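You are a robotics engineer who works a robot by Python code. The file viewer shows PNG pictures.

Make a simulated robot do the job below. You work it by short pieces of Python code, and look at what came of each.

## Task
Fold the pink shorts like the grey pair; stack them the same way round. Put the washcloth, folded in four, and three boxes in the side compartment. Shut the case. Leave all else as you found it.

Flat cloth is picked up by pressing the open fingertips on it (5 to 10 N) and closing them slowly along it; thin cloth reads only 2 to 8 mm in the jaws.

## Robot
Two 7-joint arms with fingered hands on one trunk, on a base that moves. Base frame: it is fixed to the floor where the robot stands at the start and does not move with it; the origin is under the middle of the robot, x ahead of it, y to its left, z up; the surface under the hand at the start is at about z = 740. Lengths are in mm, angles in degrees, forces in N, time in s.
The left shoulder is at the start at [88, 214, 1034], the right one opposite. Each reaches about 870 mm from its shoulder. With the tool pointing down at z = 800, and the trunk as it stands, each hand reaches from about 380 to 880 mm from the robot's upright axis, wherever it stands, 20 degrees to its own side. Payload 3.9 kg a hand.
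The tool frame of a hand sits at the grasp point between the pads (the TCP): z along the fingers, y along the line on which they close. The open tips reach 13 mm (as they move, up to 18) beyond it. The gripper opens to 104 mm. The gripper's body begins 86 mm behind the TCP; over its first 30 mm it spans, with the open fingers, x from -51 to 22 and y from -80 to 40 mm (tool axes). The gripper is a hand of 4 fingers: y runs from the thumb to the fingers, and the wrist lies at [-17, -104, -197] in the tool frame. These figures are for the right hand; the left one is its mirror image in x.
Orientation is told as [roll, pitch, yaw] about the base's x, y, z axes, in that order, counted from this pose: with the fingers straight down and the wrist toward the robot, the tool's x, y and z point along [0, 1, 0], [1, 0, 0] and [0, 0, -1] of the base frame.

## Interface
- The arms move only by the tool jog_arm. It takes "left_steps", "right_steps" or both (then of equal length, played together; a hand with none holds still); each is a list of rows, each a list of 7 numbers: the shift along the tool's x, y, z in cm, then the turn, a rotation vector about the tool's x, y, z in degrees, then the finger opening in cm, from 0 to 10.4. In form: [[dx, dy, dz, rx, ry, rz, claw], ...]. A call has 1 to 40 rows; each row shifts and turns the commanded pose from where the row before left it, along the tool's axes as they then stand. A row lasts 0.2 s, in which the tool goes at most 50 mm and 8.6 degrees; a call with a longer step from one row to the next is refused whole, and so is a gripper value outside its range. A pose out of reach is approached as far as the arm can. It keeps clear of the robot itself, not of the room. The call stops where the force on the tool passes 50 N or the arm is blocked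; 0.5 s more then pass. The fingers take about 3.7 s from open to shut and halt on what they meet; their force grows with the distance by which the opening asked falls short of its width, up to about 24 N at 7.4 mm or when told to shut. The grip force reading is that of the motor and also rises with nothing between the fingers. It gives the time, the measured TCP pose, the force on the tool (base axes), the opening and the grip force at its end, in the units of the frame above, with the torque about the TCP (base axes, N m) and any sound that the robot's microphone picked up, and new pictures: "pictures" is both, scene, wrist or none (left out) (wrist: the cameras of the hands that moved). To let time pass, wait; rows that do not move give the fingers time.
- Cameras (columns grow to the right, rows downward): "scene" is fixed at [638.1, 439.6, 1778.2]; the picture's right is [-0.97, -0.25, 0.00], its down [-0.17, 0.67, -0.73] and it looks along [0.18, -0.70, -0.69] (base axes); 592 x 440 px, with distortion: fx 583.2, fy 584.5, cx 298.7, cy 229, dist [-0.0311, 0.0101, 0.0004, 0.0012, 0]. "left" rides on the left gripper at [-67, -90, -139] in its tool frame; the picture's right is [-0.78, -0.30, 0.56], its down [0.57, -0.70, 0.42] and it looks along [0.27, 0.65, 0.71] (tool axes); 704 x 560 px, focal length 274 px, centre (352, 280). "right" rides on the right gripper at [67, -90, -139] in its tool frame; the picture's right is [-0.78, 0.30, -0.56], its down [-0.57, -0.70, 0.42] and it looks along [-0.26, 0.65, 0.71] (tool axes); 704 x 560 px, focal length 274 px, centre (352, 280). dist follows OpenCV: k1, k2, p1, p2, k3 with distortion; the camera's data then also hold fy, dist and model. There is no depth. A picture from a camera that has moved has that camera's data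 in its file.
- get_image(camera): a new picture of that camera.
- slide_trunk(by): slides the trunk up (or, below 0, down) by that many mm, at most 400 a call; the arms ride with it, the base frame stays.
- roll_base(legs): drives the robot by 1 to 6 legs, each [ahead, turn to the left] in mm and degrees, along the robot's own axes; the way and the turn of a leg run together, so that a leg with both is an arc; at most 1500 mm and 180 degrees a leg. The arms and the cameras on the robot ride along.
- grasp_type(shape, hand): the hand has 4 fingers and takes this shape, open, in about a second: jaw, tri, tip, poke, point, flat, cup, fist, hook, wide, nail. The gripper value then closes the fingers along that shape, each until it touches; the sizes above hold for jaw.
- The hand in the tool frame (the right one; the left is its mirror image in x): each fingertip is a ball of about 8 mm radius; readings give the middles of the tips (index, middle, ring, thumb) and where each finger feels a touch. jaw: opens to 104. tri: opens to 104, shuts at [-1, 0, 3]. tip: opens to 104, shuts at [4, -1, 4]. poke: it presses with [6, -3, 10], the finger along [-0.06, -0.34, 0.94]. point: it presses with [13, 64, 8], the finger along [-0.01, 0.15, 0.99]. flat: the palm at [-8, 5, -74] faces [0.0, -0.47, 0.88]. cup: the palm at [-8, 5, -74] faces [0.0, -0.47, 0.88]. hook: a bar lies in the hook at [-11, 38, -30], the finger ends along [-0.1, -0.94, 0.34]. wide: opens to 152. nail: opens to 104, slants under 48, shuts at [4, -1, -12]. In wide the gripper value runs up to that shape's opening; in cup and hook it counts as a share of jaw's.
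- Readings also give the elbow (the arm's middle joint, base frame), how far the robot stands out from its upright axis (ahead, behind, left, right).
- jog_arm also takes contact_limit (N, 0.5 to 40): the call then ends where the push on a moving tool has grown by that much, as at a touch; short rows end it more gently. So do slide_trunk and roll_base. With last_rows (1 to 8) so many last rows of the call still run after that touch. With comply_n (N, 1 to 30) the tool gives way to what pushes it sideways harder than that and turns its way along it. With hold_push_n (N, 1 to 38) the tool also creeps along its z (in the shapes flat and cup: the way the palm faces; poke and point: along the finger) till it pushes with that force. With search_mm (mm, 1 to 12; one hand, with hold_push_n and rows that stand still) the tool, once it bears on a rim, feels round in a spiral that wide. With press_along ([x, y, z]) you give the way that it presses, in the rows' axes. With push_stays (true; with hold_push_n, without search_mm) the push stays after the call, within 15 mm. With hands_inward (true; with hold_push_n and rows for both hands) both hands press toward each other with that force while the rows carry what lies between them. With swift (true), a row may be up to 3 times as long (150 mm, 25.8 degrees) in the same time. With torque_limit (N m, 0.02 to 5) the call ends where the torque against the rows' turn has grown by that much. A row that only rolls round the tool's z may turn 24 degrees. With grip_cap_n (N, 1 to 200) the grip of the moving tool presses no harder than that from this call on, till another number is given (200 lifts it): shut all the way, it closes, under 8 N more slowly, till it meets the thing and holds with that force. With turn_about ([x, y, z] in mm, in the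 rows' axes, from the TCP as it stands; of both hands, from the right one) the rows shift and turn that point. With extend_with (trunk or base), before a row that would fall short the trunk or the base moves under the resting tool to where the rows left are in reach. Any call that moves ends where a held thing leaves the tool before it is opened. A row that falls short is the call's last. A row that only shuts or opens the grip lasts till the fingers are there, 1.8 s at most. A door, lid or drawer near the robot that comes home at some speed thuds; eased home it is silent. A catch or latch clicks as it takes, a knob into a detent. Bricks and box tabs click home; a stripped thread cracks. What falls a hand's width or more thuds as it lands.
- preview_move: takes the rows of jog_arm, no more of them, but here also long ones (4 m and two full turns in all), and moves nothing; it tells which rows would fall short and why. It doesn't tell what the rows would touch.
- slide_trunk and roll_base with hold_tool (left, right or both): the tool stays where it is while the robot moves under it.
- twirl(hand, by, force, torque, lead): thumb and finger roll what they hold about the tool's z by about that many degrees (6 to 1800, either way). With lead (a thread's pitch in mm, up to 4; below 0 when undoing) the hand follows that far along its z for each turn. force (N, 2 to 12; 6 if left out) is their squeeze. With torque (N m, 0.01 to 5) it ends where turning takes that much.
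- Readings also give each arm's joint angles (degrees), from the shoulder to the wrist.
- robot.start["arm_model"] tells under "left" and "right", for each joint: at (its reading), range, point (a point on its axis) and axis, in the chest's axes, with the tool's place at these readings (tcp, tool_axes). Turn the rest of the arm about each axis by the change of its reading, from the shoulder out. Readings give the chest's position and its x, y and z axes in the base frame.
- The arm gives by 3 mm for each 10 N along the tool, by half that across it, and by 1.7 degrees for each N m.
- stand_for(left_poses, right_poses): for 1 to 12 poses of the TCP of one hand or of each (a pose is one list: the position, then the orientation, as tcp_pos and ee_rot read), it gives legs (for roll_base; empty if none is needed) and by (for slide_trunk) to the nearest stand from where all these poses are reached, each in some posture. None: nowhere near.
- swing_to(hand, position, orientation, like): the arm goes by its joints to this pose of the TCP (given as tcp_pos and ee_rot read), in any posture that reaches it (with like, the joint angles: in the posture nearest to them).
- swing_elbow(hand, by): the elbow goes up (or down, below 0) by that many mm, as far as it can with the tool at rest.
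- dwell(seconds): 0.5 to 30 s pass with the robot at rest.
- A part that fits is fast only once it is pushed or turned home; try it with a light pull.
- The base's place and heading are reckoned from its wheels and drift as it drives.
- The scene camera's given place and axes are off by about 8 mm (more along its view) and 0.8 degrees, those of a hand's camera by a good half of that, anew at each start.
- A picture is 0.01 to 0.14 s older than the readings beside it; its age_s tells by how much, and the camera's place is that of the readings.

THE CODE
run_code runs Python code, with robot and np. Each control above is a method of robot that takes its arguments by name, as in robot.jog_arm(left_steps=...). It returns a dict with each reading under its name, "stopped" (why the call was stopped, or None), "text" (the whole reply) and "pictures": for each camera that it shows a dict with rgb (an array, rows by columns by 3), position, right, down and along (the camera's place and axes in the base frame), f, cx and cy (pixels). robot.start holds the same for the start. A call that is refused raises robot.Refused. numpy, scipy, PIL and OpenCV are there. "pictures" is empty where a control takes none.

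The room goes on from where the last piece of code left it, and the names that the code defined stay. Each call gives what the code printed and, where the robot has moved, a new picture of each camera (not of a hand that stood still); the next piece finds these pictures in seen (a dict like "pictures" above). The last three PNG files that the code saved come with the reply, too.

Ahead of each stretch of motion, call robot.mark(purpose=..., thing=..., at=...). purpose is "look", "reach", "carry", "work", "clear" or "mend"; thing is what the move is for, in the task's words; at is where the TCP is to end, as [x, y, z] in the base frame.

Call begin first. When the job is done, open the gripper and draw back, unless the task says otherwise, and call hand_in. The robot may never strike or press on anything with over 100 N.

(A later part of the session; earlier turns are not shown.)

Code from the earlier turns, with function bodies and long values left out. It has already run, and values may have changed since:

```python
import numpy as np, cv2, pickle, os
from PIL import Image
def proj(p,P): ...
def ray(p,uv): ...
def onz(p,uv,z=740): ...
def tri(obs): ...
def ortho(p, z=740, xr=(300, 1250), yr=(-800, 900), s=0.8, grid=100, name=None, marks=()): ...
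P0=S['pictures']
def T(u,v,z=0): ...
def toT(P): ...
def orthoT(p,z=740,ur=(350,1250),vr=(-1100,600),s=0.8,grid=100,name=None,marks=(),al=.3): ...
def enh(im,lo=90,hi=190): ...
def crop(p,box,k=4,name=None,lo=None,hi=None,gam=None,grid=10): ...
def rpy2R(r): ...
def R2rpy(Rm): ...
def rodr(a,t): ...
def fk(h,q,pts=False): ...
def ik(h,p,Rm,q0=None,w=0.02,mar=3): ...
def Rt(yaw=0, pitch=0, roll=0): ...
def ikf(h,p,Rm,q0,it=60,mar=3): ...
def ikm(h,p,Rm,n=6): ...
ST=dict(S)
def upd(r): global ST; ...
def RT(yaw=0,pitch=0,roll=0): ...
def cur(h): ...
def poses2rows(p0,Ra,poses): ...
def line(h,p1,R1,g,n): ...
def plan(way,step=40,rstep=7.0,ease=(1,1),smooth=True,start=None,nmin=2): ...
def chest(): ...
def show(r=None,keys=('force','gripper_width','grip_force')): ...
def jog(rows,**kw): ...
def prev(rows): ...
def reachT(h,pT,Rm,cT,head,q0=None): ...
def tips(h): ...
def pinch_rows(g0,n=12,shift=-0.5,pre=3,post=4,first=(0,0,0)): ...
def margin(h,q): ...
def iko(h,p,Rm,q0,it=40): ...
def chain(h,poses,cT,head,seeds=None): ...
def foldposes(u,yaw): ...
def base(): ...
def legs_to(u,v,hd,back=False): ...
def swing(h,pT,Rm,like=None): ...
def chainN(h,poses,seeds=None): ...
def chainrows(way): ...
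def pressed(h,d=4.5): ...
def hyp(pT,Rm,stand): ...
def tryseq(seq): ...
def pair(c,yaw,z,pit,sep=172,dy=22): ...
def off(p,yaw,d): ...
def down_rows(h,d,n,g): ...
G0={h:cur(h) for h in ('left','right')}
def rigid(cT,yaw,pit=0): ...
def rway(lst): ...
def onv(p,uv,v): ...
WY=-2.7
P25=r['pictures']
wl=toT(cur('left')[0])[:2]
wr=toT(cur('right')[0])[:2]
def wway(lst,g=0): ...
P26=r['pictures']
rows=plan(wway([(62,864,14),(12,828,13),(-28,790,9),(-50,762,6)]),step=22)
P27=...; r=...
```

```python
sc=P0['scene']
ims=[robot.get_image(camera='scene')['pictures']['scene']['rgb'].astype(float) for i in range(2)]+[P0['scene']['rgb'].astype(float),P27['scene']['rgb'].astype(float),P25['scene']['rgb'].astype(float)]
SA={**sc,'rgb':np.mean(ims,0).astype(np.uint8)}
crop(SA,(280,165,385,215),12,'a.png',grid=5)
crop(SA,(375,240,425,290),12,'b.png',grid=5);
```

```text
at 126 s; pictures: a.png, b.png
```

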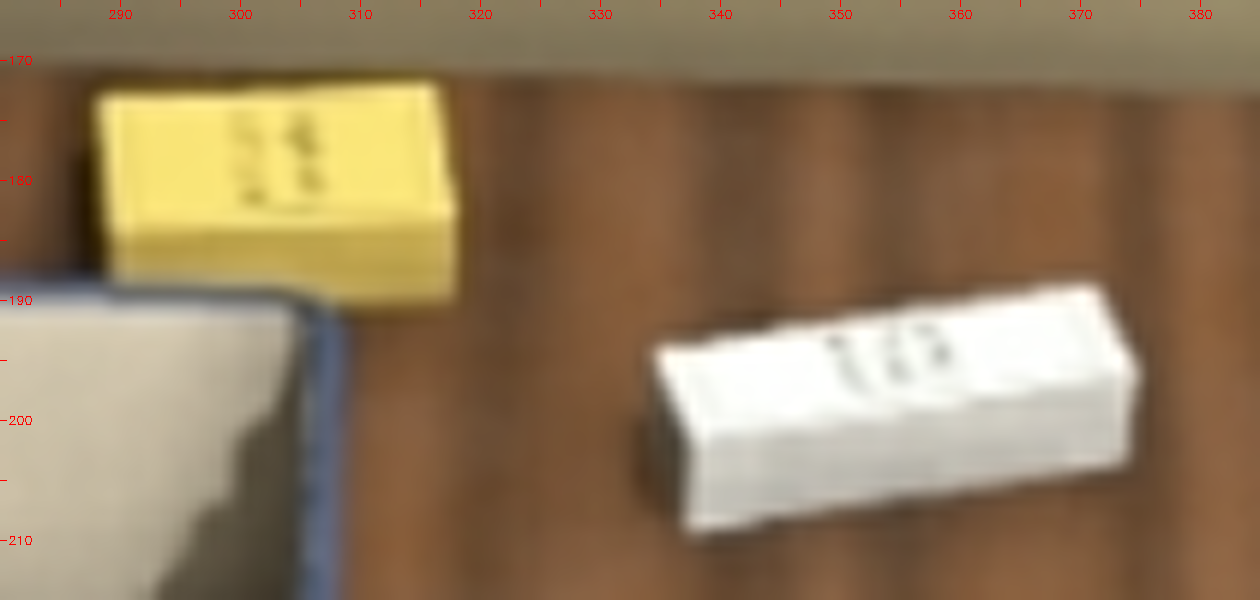

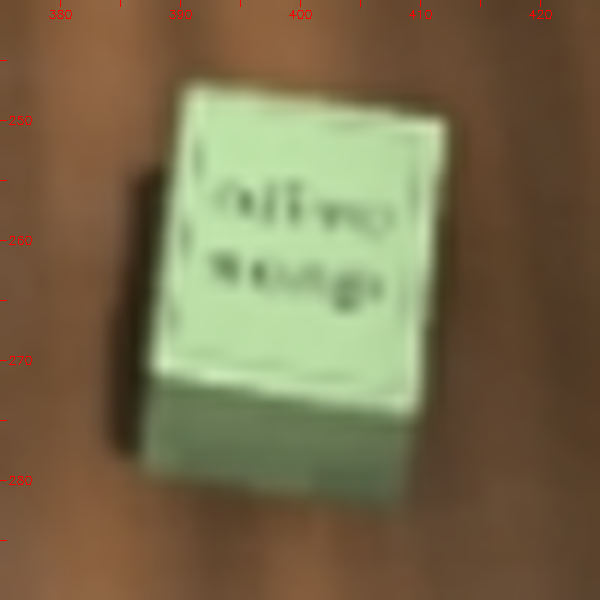

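```python
BX={'yellow':([(288,172.7),(316.3,172),(318,183),(289,184.3)],(317.8,190.2),2),
    'white':([(334.5,193.8),(371.3,188.7),(375,196.3),(337.7,201.3)],(374,203.8),2),
    'green':([(390.3,246.8),(412.2,249.8),(409.8,274.5),(387.6,271.3)],(408.7,282.5),2)}
BOX={}
for n,(top,bot,i) in BX.items():
    b=toT(onz(SA,bot,736)); zs=np.arange(745,800,.5)
    z=zs[np.argmin([np.linalg.norm(toT(onz(SA,top[i],z))[:2]-b[:2]) for z in zs])]
    C=np.array([toT(onz(SA,t,z))[:2] for t in top]); e1=(C[1]-C[0]+C[2]-C[3])/2; e2=(C[3]-C[0]+C[2]-C[1])/2
    BOX[n]=C
    print(n,'h',z-736,'centre',C.mean(0).round(0),'e1',np.linalg.norm(e1).round(0),np.degrees(np.arctan2(-e1[1],-e1[0])).round(1),'e2',np.linalg.norm(e2).round(0),np.degrees(np.arctan2(e2[1],e2[0])).round(1))
print([toT(onz(SA,uv,736)).round(0) for uv in ((322,359),(448,365),(419,174))])
```

```text
yellow h 25.5 centre [ 743. -995.] e1 80.0 4.7 e2 51.0 95.6
white h 26.5 centre [ 602. -924.] e1 104.0 13.3 e2 32.0 104.3
green h 28.0 centre [ 504. -683.] e1 53.0 -9.7 e2 82.0 80.1
[array([ 691., -419.,  736.]), array([ 427., -411.,  736.]), array([  409., -1054.,   736.])]
at 126 s; pictures: none, as the robot has not moved
```

```python
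pl,Rl=cur('left');pr,Rr=cur('right')
rows=plan({'left':[(pl+T(-2,0,1),Rl,26),(pl+T(-8,0,20),Rl,42),(pl+T(5,-10,60),RT(-22,3),52),(T(545,-280,830),RT(-75,0),60),(T(552,-304,790),RT(-92.7,0),60)],
           'right':[(pr+T(-2,0,1),Rr,26),(pr+T(-8,0,20),Rr,42),(pr+T(-3,-30,65),RT(-2,3),55),(T(488,-620,850),RT(-8,0),78),(T(484,-690,815),RT(-11.5,0),80)]},step=42,rstep=8,ease=(0,1))
r=prev(rows)
if 'every row' in r['text']:
    robot.mark(purpose='reach',thing='washcloth',at=T(552,-304,755).tolist())
    r=jog(rows,pictures='both'); P28=r['pictures']; crop(P28['scene'],(290,220,490,440),4,'c.png')
    a=orthoT(P28['left'],z=743,ur=(440,680),vr=(-470,-130),s=2.2,grid=50,al=.15,marks=tips('left'))
    b=orthoT(P28['right'],z=764,ur=(380,620),vr=(-820,-580),s=2.2,grid=50,al=.15,marks=tips('right'))
    Image.fromarray(np.hstack([a,b])).save('b.png')
```

```text
18 rows; every row is in reach
left fingertips at the last pose, as now bent (base frame): [[601.0, -183.0, 785.0], [619.0, -179.0, 786.0], [637.0, -171.0, 788.0], [605.0, -167.0, 788.0]]
right fingertips at the last pose, as now bent (base frame): [[637.0, -555.0, 812.0], [639.0, -574.0, 812.0], [633.0, -593.0, 816.0], [620.0, -563.0, 815.0]]
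t 130.9 stopped: None
   left joints allow a turn about the tool's z of : [160.0, -180.0]
   right joints allow a turn about the tool's z of : [40.0, -220.0]
left T [ 552.6 -304.   789.5] rpyT [ -0.1   0.  -92.7] force=[-0.1, 0.0, 0.1] gripper_width=59.0 grip_force=0.1 q [49, 43, -38, 109, 86, -79, -29] elb [347.  52. 891.]
right T [ 483.9 -689.5  816.3] rpyT [ -0.2   0.  -11.6] force=[0.0, 0.1, 0.0] gripper_width=79.7 grip_force=0.0 q [0, 36, 12, 138, 31, -101, 26] elb [ 121. -712.  776.]
chest [  31.8 -310.1 1005.6] headT -1.7
at 131 s; pictures: scene, right, left, c.png, b.png
```

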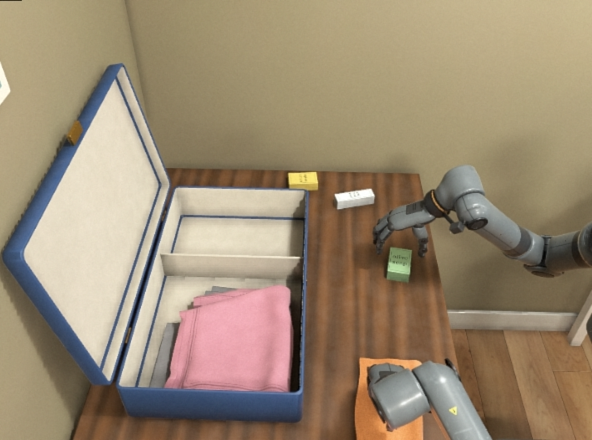

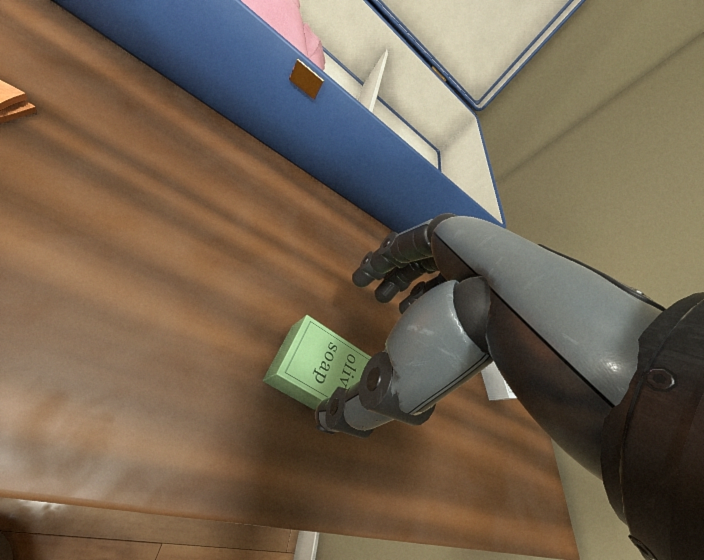

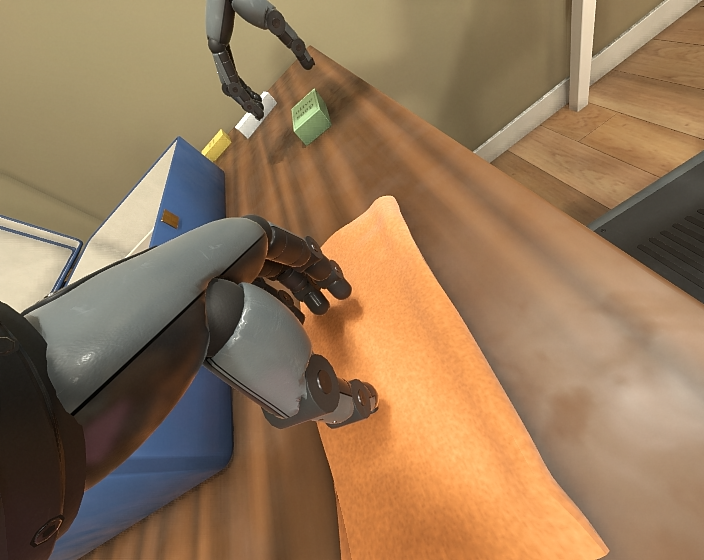

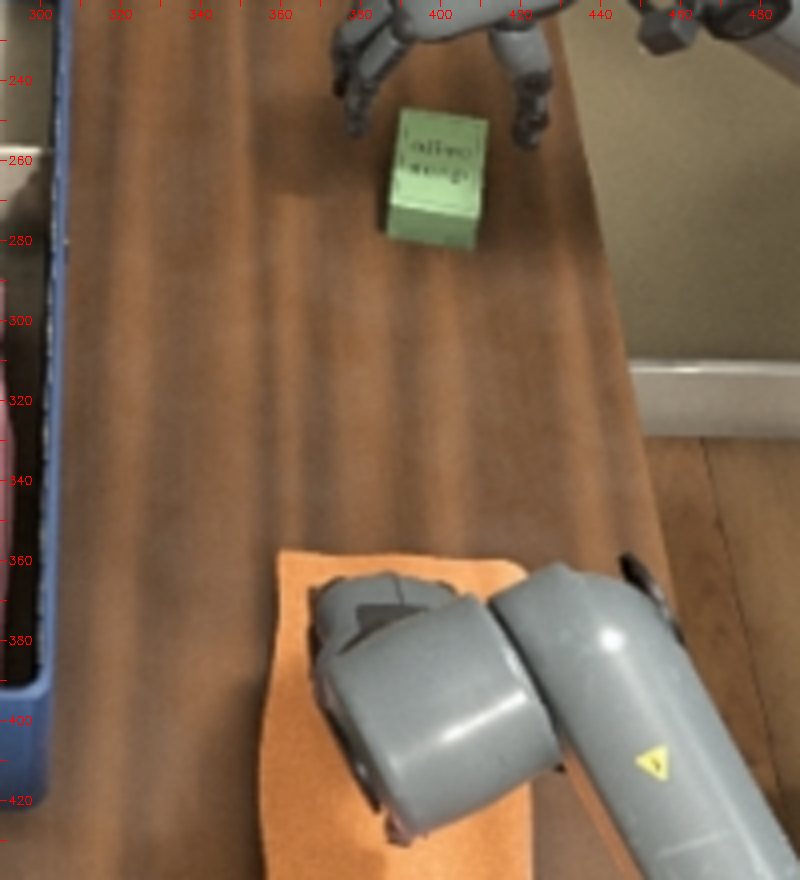

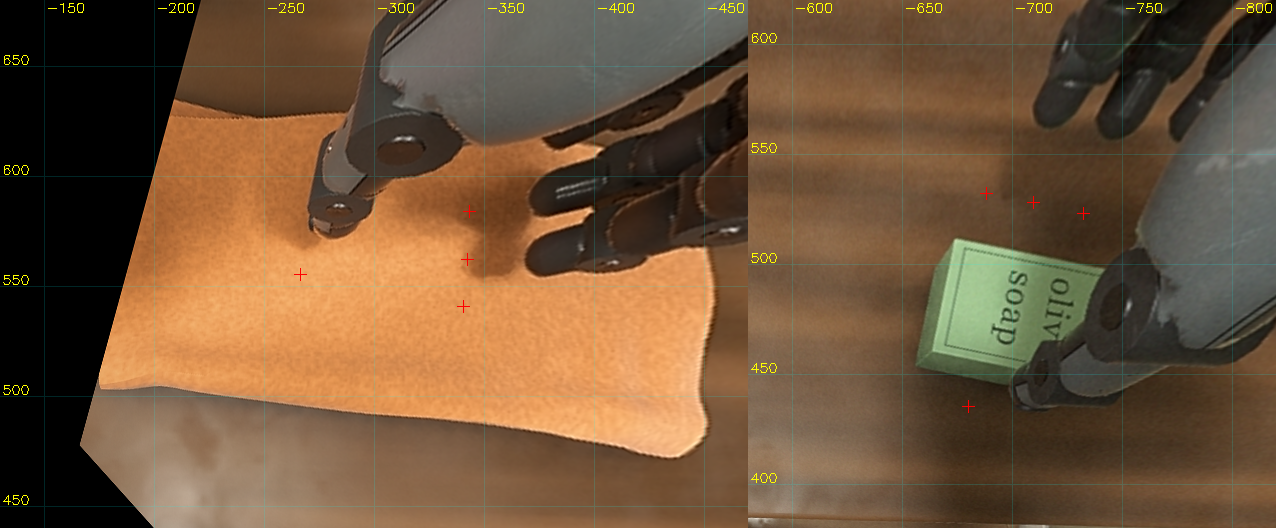

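```python
robot.mark(purpose='work',thing='washcloth',at=T(557,-308,754).tolist())
rows=plan({'left':[(T(557,-308,761),RT(-95,0),60)]},step=20,ease=(0,1))
rows['left_steps']+=pinch_rows(60,n=14,shift=0,pre=3)
r=jog(rows,hold_push_n=8,pictures='both'); P29=r['pictures']; print(tips('left').round(0))
crop(P29['left'],(270,220,510,480),3,'a.png',gam=.7);
```

```text
t 136.5 stopped: None
   left_mean force : [-0.23, -1.07, 8.13]
   right_mean force : [-0.08, 0.01, 0.06]
   left joints allow a turn about the tool's z of : [150.0, -120.0]
left T [ 556.5 -309.9  756.9] rpyT [  0.3  -0.3 -94.9] force=[0.4, -1.9, 8.0] gripper_width=12.9 grip_force=24.2 q [47, 40, -41, 106, 85, -77, -34] elb [344.  44. 880.]
right T [ 482.9 -689.8  816.8] rpyT [ -0.1  -0.1 -11.6] force=[-0.1, -0.1, 0.0] gripper_width=79.7 grip_force=0.1 q [0, 36, 12, 138, 31, -101, 26] elb [ 121. -712.  776.]
chest [  31.1 -310.3 1005.4] headT -1.7
[[ 547. -324.  753.]
 [ 566. -327.  753.]
 [ 584. -324.  756.]
 [ 557. -304.  757.]]
at 137 s; pictures: scene, left, a.png
```

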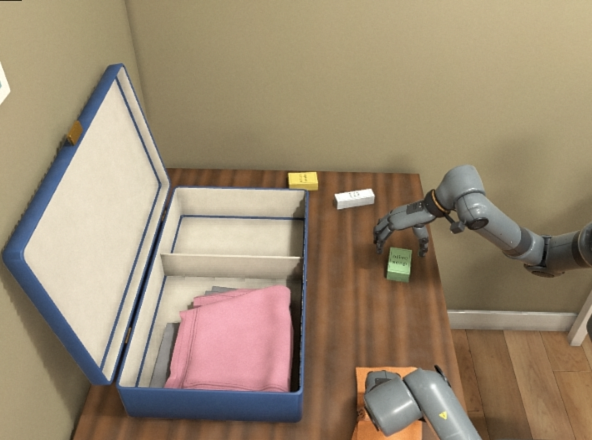

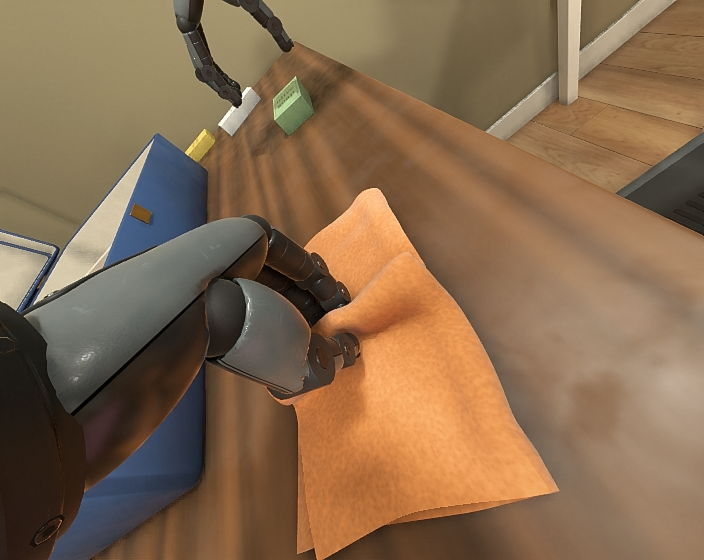

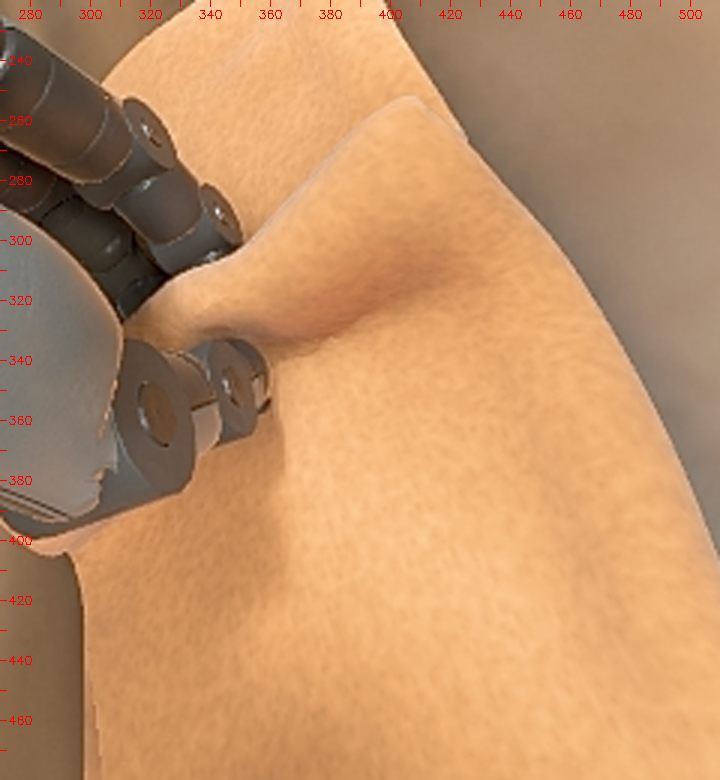

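```python
L=P29['left']; crop(L,(470,0,704,160),5,'a.png')
print([toT(onz(L,uv,0)).round(0) for uv in ((503,138),(553,101),(620,47))],[toT(onz(P28['right'],uv,736)).round(0) for uv in ((578,557),(548,440),(100,505))])
for st in [(205,-500,-35,1005),(205,-460,-35,1005),(205,-460,-25,1005),(190,-520,-28,1005),(210,-430,-30,1005),(180,-540,-35,1005)]:
    hl=((800,-400,980),RT(-20)); hr=((520,-760,950),RT(-10))
    s1=tryseq([(st,{'left':((800,-640,990),RT(-20)),'right':hr}),(st,{'left':((865,-738,880),RT(-2,10)),'right':hr}),(st,{'left':((985,-742,770),RT(-2,20)),'right':hr}),
        (st,{'left':((900,-700,950),RT(-2,10)),'right':hr}),(st,{'left':hl,'right':((780,-712,900),RT(-2))}),(st,{'left':hl,'right':((797,-712,765),RT(-2))})])
    hr=((330,-850,1000),RT(-35))
    s2=tryseq([(st,{'left':((720,-800,920),RT(-60)),'right':hr}),(st,{'left':((715,-1017,860),RT(-86)),'right':hr}),(st,{'left':((715,-1017,752),RT(-86)),'right':hr}),(st,{'left':((750,-900,900),RT(-90)),'right':hr}),(st,{'left':((790,-808,762),RT(-92)),'right':hr}),
       (st,{'left':((700,-850,900),RT(-85)),'right':hr}),(st,{'left':((576,-943,752),RT(-78)),'right':hr}),(st,{'left':((800,-800,900),RT(-20)),'right':hr}),(st,{'left':((865,-775,765),RT(-2)),'right':hr})])
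    print(st,'\n  ',s1,'\n  ',s2)
```

```text
[array([  -92., -1121.,     0.]), array([ -294., -1096.,     0.]), array([ -552., -1083.,     0.])] [array([  372., -1086.,   736.]), array([  492., -1083.,   736.]), array([ 382., -603.,  736.])]
(205, -500, -35, 1005) 
   right hand would fall short: row 1, 2, 3, 4, 5 (row 1: joint 4, 6 at its end (1 is at the shoulder); short by 272.0 mm and 26.0 degrees; the last pose 
   right hand would fall short: row 1, 2, 3, 4, 5, 6, 7, 8, 9 (row 1: joint 4, 6 at its end (1 is at the shoulder); short by 236.0 mm and 8.0 degrees; an
(205, -460, -35, 1005) 
   right hand would fall short: row 1, 2, 3, 4 (row 1: joint 4, 6 at its end (1 is at the shoulder); short by 228.0 mm and 24.0 degrees; the last pose is 
   left hand would fall short: row 2, 3 (row 2: the arm is stretched; short by 20.0 mm and 2.0 degrees; another posture of the arm reaches the last pose; | right hand would fall short: row 1, 2, 3, 4, 5, 6, 7, 8, 9 (row 1: joint 4, 6 at its end (1 is at the shoulder); short by 205.0 mm and 7.0 degrees; an
(205, -460, -25, 1005) 
   right hand would fall short: row 1, 2, 3, 4, 5 (row 1: joint 4, 6 at its end (1 is at the shoulder); short by 188.0 mm and 18.0 degrees; another postu 
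   left hand would fall short: row 2, 3, 4 (row 2: the arm is stretched; short by 65.0 mm and 7.0 degrees; another posture of the arm reaches the last po | right hand would fall short: row 1, 2, 3, 4, 5, 6, 7, 8, 9 (row 1: joint 4, 6 at its end (1 is at the shoulder); short by 220.0 mm and 0.0 degrees; an
(190, -520, -28, 1005) 
   right hand would fall short: row 1, 2, 3, 4, 5 (row 1: joint 4, 6 at its end (1 is at the shoulder); short by 257.0 mm and 21.0 degrees; the last pose 
   left hand would fall short: row 3 (row 3: the arm is stretched; short by 96.0 mm and 0.0 degrees; another posture of the arm reaches the last pose; wi | right hand would fall short: row 1, 2, 3, 4, 5, 6, 7, 8, 9 (row 1: joint 4, 6 at its end (1 is at the shoulder); short by 248.0 mm and 2.0 degrees; an
(210, -430, -30, 1005) 
   right hand would fall short: row 1, 5, 6 (row 1: joint 1, 4 at its end (1 is at the shoulder); short by 147.0 mm and 16.0 degrees; the last pose is in 
   left hand would fall short: row 2, 3, 4 (row 2: the arm is stretched; short by 67.0 mm and 7.0 degrees; another posture of the arm reaches the last po | right hand would fall short: row 1, 2, 3, 4, 5, 6, 7, 8, 9 (row 1: joint 4, 6 at its end (1 is at the shoulder); short by 192.0 mm and 4.0 degrees; an
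(180, -540, -35, 1005) 
   right hand would fall short: row 1, 2, 3, 4, 5 (row 1: joint 4, 6 at its end (1 is at the shoulder); short by 314.0 mm and 27.0 degrees; the last pose 
   right hand would fall short: row 1, 2, 3, 4, 5, 6, 7, 8, 9 (row 1: joint 4, 6 at its end (1 is at the shoulder); short by 263.0 mm and 8.0 degrees; an
at 137 s; pictures: scene, a.png
```

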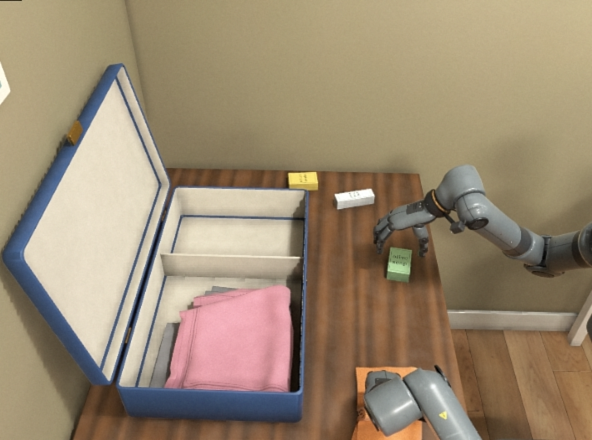

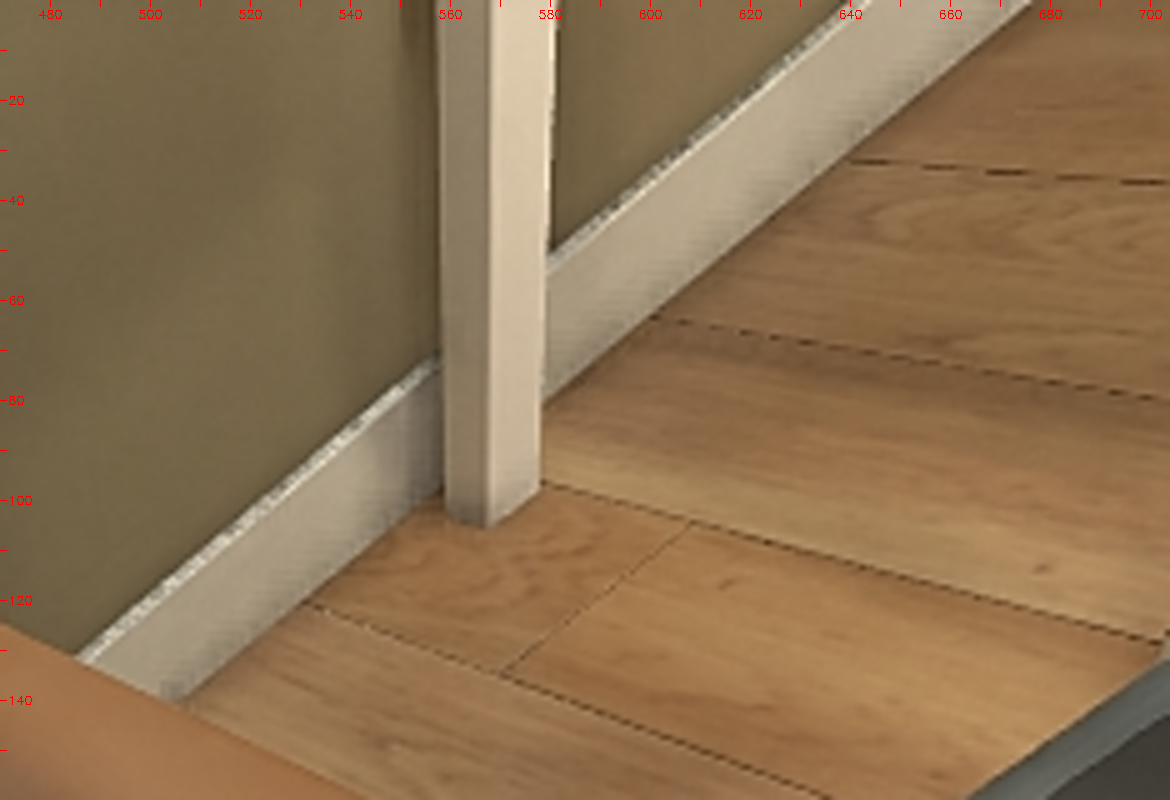

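```python
def rel(st,a,l,z):
    h=np.radians(st[2]); return (st[0]+a*np.cos(h)-l*np.sin(h),st[1]+a*np.sin(h)+l*np.cos(h),z)
for st in [(205,-500,-35,1005),(205,-470,-33,1005),(205,-490,-28,1005),(205,-490,-40,1005),(205,-500,-35,1070)]:
    hl=(rel(st,580,400,1000),RT(st[2])); hr=(rel(st,570,-130,900),RT(st[2]+10))
    s1=tryseq([(st,{'left':((800,-640,990),RT(-20)),'right':hr}),(st,{'left':((865,-738,880),RT(-2,10)),'right':hr}),(st,{'left':((985,-742,770),RT(-2,20)),'right':hr}),
        (st,{'left':((900,-700,950),RT(-2,10)),'right':hr}),(st,{'left':hl,'right':((780,-712,900),RT(-2))}),(st,{'left':hl,'right':((800,-712,765),RT(-2))})]+
       [(st,{'left':hl,'right':x}) for x in [((790,-730,900),RT(-10)),((715,-1017,880),RT(-86)),((715,-1017,752),RT(-86)),((740,-950,900),RT(-60)),((798,-805,880),RT(-2)),((798,-805,765),RT(-2)),
        ((760,-830,900),RT(-10)),((576,-943,830),RT(-78)),((576,-943,752),RT(-78)),((650,-900,900),RT(-50)),((868,-770,880),RT(-2)),((868,-770,765),RT(-2))]])
    print(st,'\n  ',s1)
```

```text
(205, -500, -35, 1005) 
   every row is in reach
(205, -470, -33, 1005) 
   every row is in reach
(205, -490, -28, 1005) 
   every row is in reach
(205, -490, -40, 1005) 
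   every row is in reach
(205, -500, -35, 1070) 
   every row is in reach
at 137 s; pictures: scene
```

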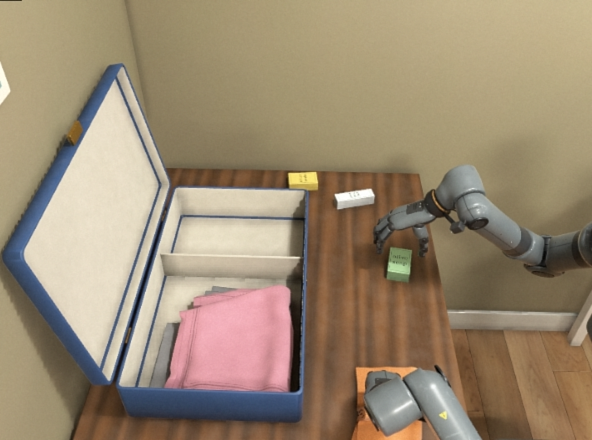

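```python
robot.mark(purpose='work',thing='washcloth',at=T(575,-250,930).tolist())
pr,Rr=cur('right')
rows=plan({'left':[(T(557,-309,820),RT(-95),0),(T(562,-295,890),RT(-88),0),(T(580,-260,940),RT(-65),0)],
           'right':[(T(480,-700,795),RT(-11),80),(T(478,-705,772),RT(-11),80),(T(478,-705,755),RT(-11),80)]},step=26,start={'left':pressed('left'),'right':(pr,Rr,80)})
r=prev(rows)
if 'every row' in r['text']:
    r=jog(rows,pictures='both'); P30=r['pictures']; crop(P30['scene'],(290,220,490,440),4,'c.png')
    orthoT(P30['right'],z=764,ur=(400,560),vr=(-790,-630),s=3,grid=50,al=.15,marks=tips('right'),name='b.png')
```

```text
11 rows; every row is in reach
left fingertips at the last pose, as now bent (base frame): [[628.0, -139.0, 935.0], [643.0, -128.0, 935.0], [655.0, -112.0, 938.0], [620.0, -118.0, 939.0]]
right fingertips at the last pose, as now bent (base frame): [[672.0, -567.0, 750.0], [672.0, -589.0, 750.0], [673.0, -611.0, 754.0], [576.0, -582.0, 751.0]]
t 139.2 stopped: None
   left joints allow a turn about the tool's z of : [160.0, -200.0]
   right joints allow a turn about the tool's z of : [90.0, -220.0]
left T [ 580.9 -259.4  939.7] rpyT [ -0.1   0.3 -64.8] force=[0.1, -0.2, -0.4] gripper_width=11.4 grip_force=24.1 q [59, 51, -28, 113, 85, -85, 2] elb [357.  74. 956.]
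right T [ 479.  -704.7  754.1] rpyT [ -0.2  -0.1 -11. ] force=[-0.1, 0.0, 0.1] gripper_width=79.7 grip_force=0.1 q [-8, 33, 11, 134, 27, -90, 21] elb [  77. -696.  764.]
chest [  31.7 -310.2 1005.3] headT -1.7
at 140 s; pictures: scene, right, left, c.png, b.png
```

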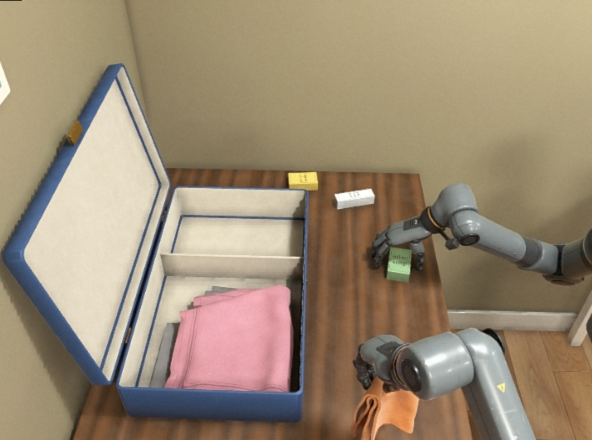

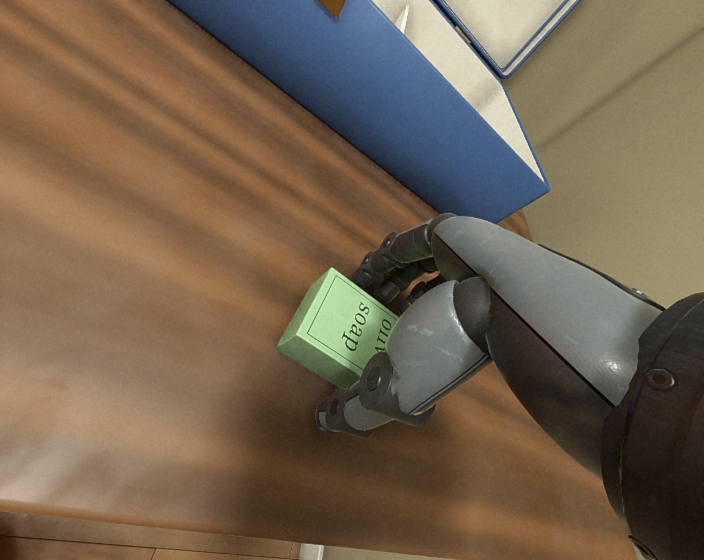

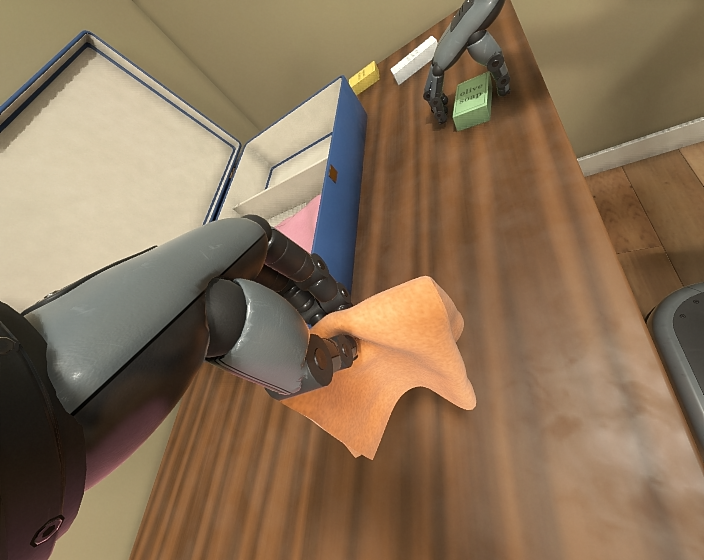

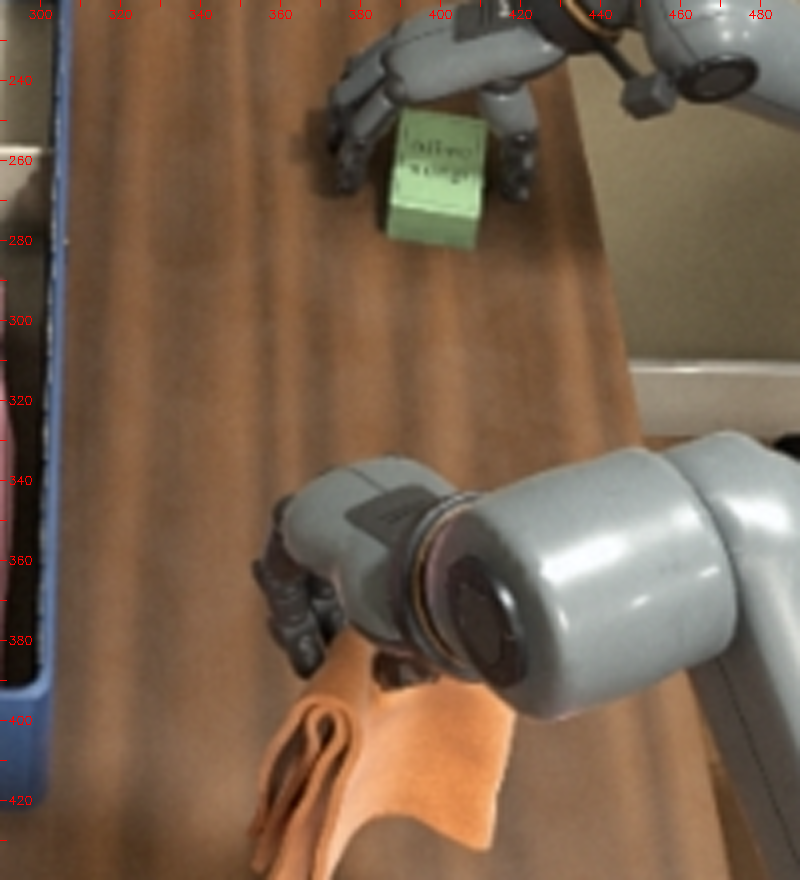

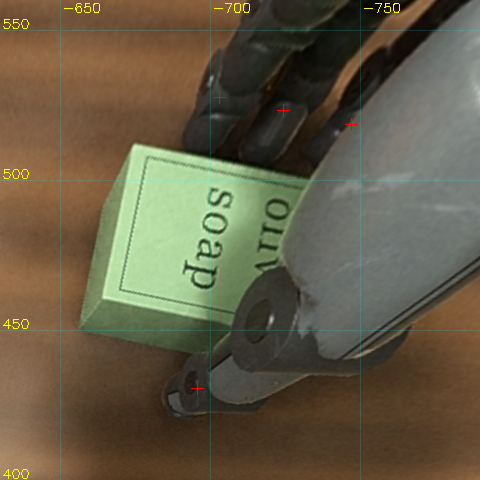

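```python
robot.mark(purpose='reach',thing='green box',at=T(479,-705,754).tolist())
r=jog({'right_steps':[[0,0,0,0,0,0,0]]*2},grip_cap_n=8); print(tips('right').round(0))
st=(*toT(chest()[0])[:2],-1.7,1005)
way={'left':[(T(600,-230,960),RT(-45),0),(T(*rel(st,630,150,985)),RT(-10),0),(T(*rel(st,650,170,990)),RT(20),0)],
     'right':[(T(482,-703,800),RT(-11),0),(T(540,-610,880),RT(0),0),(T(*rel(st,580,-150,915)),RT(10),0)]}
rows=plan(way,step=38,rstep=7.5); r=prev(rows)
```

```text
t 143.0 stopped: None
   left_mean force : [-0.08, -0.21, -0.44]
   right_mean force : [-0.13, 0.04, 0.3]
   right_touch : [[10.0, 23.2, 3.6], [-11.8, 22.3, 4.0], [-32.2, 21.2, -0.1], [0.0, -29.9, 2.8]]
   right joints allow a turn about the tool's z of : [90.0, -220.0]
left T [ 581.2 -259.3  939.5] rpyT [ -0.1   0.3 -64.9] force=[0.0, -0.2, -0.4] gripper_width=11.4 grip_force=23.7 q [59, 51, -28, 113, 85, -85, 2] elb [357.  74. 956.]
right T [ 479.2 -704.6  754.2] rpyT [ -0.2  -0.1 -11. ] force=[0.1, 0.0, 0.3] gripper_width=45.6 grip_force=7.9 q [-8, 33, 11, 134, 27, -90, 21] elb [  77. -696.  764.]
chest [  31.7 -310.1 1005.3] headT -1.7
[[ 509. -702.  750.]
 [ 506. -720.  751.]
 [ 501. -741.  754.]
 [ 444. -698.  751.]]
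14 rows; every row is in reach
left fingertips at the last pose, as now bent (base frame): [[721.0, 0.0, 986.0], [713.0, 17.0, 986.0], [697.0, 29.0, 989.0], [699.0, -4.0, 989.0]]
right fingertips at the last pose, as now bent (base frame): [[721.0, -310.0, 911.0], [729.0, -328.0, 911.0], [736.0, -348.0, 915.0], [665.0, -343.0, 912.0]]
at 143 s; pictures: scene, right
```

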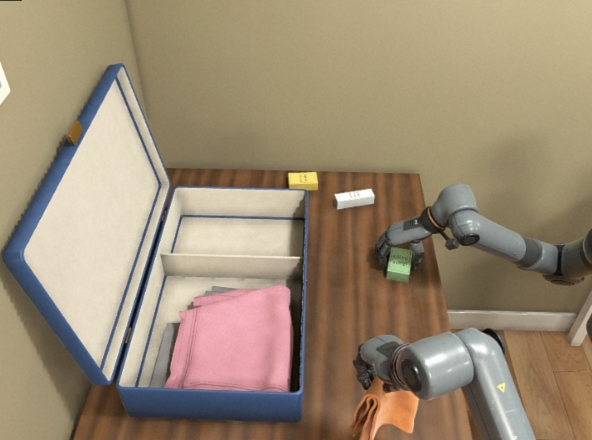

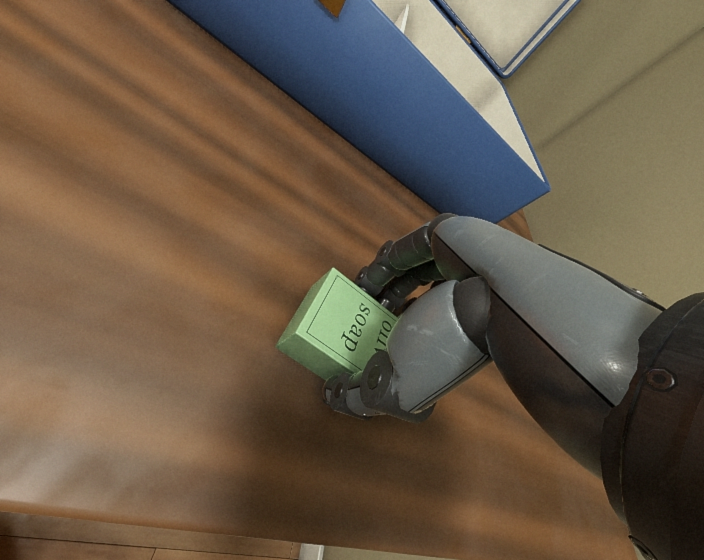

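```python
robot.mark(purpose='carry',thing='washcloth',at=T(985,-742,770).tolist())
r=jog(rows,pictures='both'); P31=r['pictures']; print(r['stands out'],base(),legs_to(200,-470,-36))
def relof(p):
    c,Rc=chest(); q=Rc.T@(np.array(p)-c); return np.array([q[0],q[1],p[2]]).round(0)
print(relof(ST['right_elbow']),relof(ST['left_elbow']))
```

```text
t 146.4 stopped: None
   right_touch : [[10.3, 22.8, 4.1], [-10.9, 21.8, 3.9], [-32.1, 21.0, 0.1], [0.0, -30.1, 2.0]]
   left joints allow a turn about the tool's z of : [130.0, -90.0]
   right joints allow a turn about the tool's z of : [160.0, -200.0]
left T [ 686.9 -160.1  989.9] rpyT [ 0.3  0.2 19.6] force=[-0.2, -0.2, -0.3] gripper_width=10.0 grip_force=23.8 q [73, 50, -43, 99, 52, -105, 69] elb [ 381.   48. 1013.]
right T [ 606.8 -477.7  914.9] rpyT [ 0.3  0.2 10. ] force=[-0.3, -0.6, -0.7] gripper_width=45.2 grip_force=8.4 q [45, 43, -21, 119, 46, -101, 39] elb [ 313. -698.  886.]
chest [  32.1 -310.  1006.4] headT -1.7
[700.0, 240.0, 450.0, 460.0] (np.float64(31.86339808365253), np.float64(-310.5264785208544), -1.9000000000000004) [[0, -41.58526566309488], [231.73631773404833, 0], [0, 7.485265663094879]]
[ 292. -380.  886.] [ 338.  368. 1013.]
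at 147 s; pictures: scene, right, left
```

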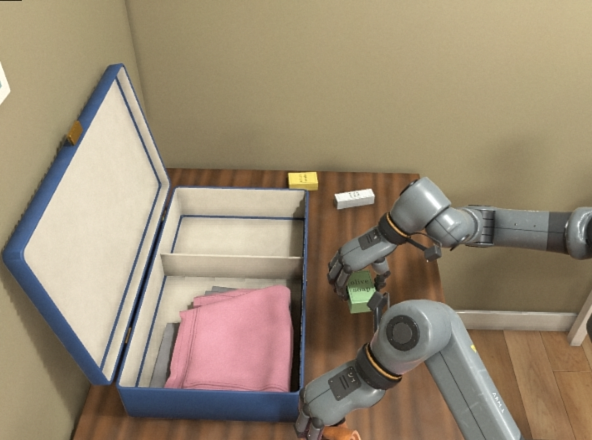

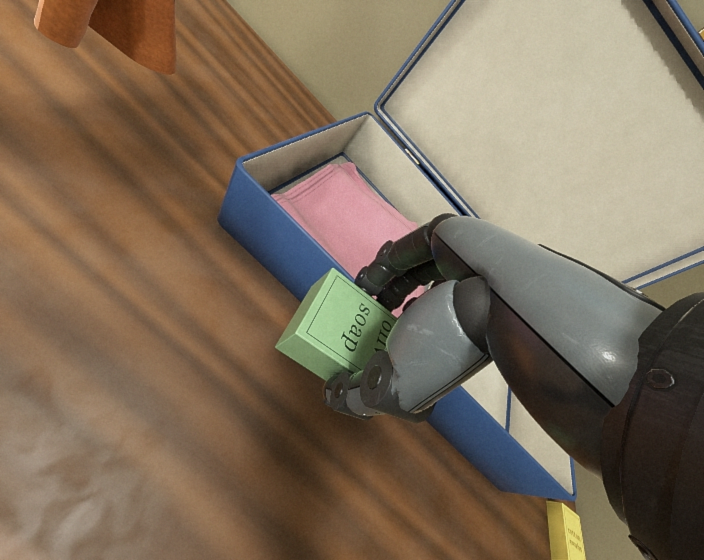

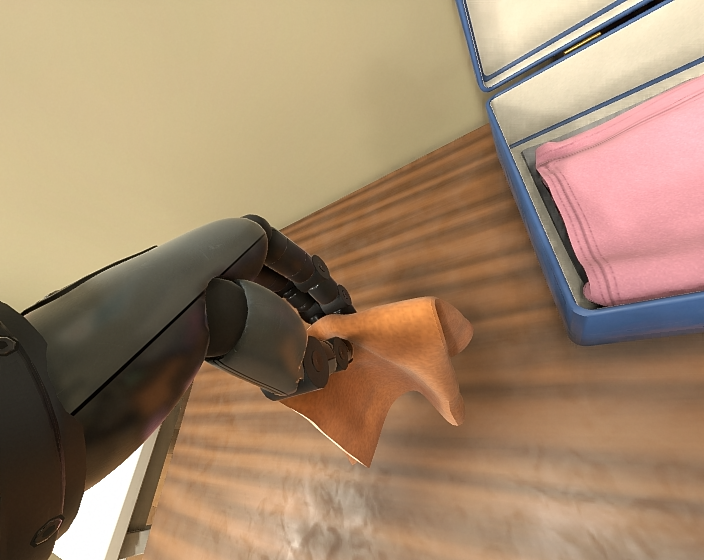

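```python
r=upd(robot.roll_base(legs=[[0,-49],[232,15]])); show(r)
P32={k:robot.get_image(camera=k)['pictures'][k] for k in ('left','right','scene')}
Image.fromarray(np.hstack([orthoT(P32[k],z=843,ur=(650,1120),vr=(-950,-550),s=1.7,grid=50,al=.15) for k in ('left','right')])).save('a.png')
Image.fromarray(np.hstack([orthoT(P32[k],z=745,ur=(650,1120),vr=(-1100,-600),s=1.4,grid=50,al=.15) for k in ('left','right')])).save('b.png')
```

```text
t 152.3 stopped: None
   right_touch : [[10.6, 22.7, 3.3], [-10.9, 22.6, 2.6], [-31.2, 21.0, 0.3], [-0.2, -30.0, 2.9]]
left T [ 818.8 -716.8  990.5] rpyT [  0.2  -0.1 -15. ] force=[-0.2, -0.1, -0.2] gripper_width=8.7 grip_force=24.0 q [73, 50, -42, 99, 51, -105, 70] elb [ 687. -371. 1012.]
right T [ 572.2 -931.7  915.4] rpyT [  0.3   0.1 -24.8] force=[-0.2, -0.2, -0.9] gripper_width=46.1 grip_force=8.3 q [45, 42, -21, 119, 46, -101, 39] elb [ 205. -946.  886.]
chest [ 195.1 -466.7 1006.5] headT -36.5
at 154 s; pictures: scene, right, left, a.png, b.png
```

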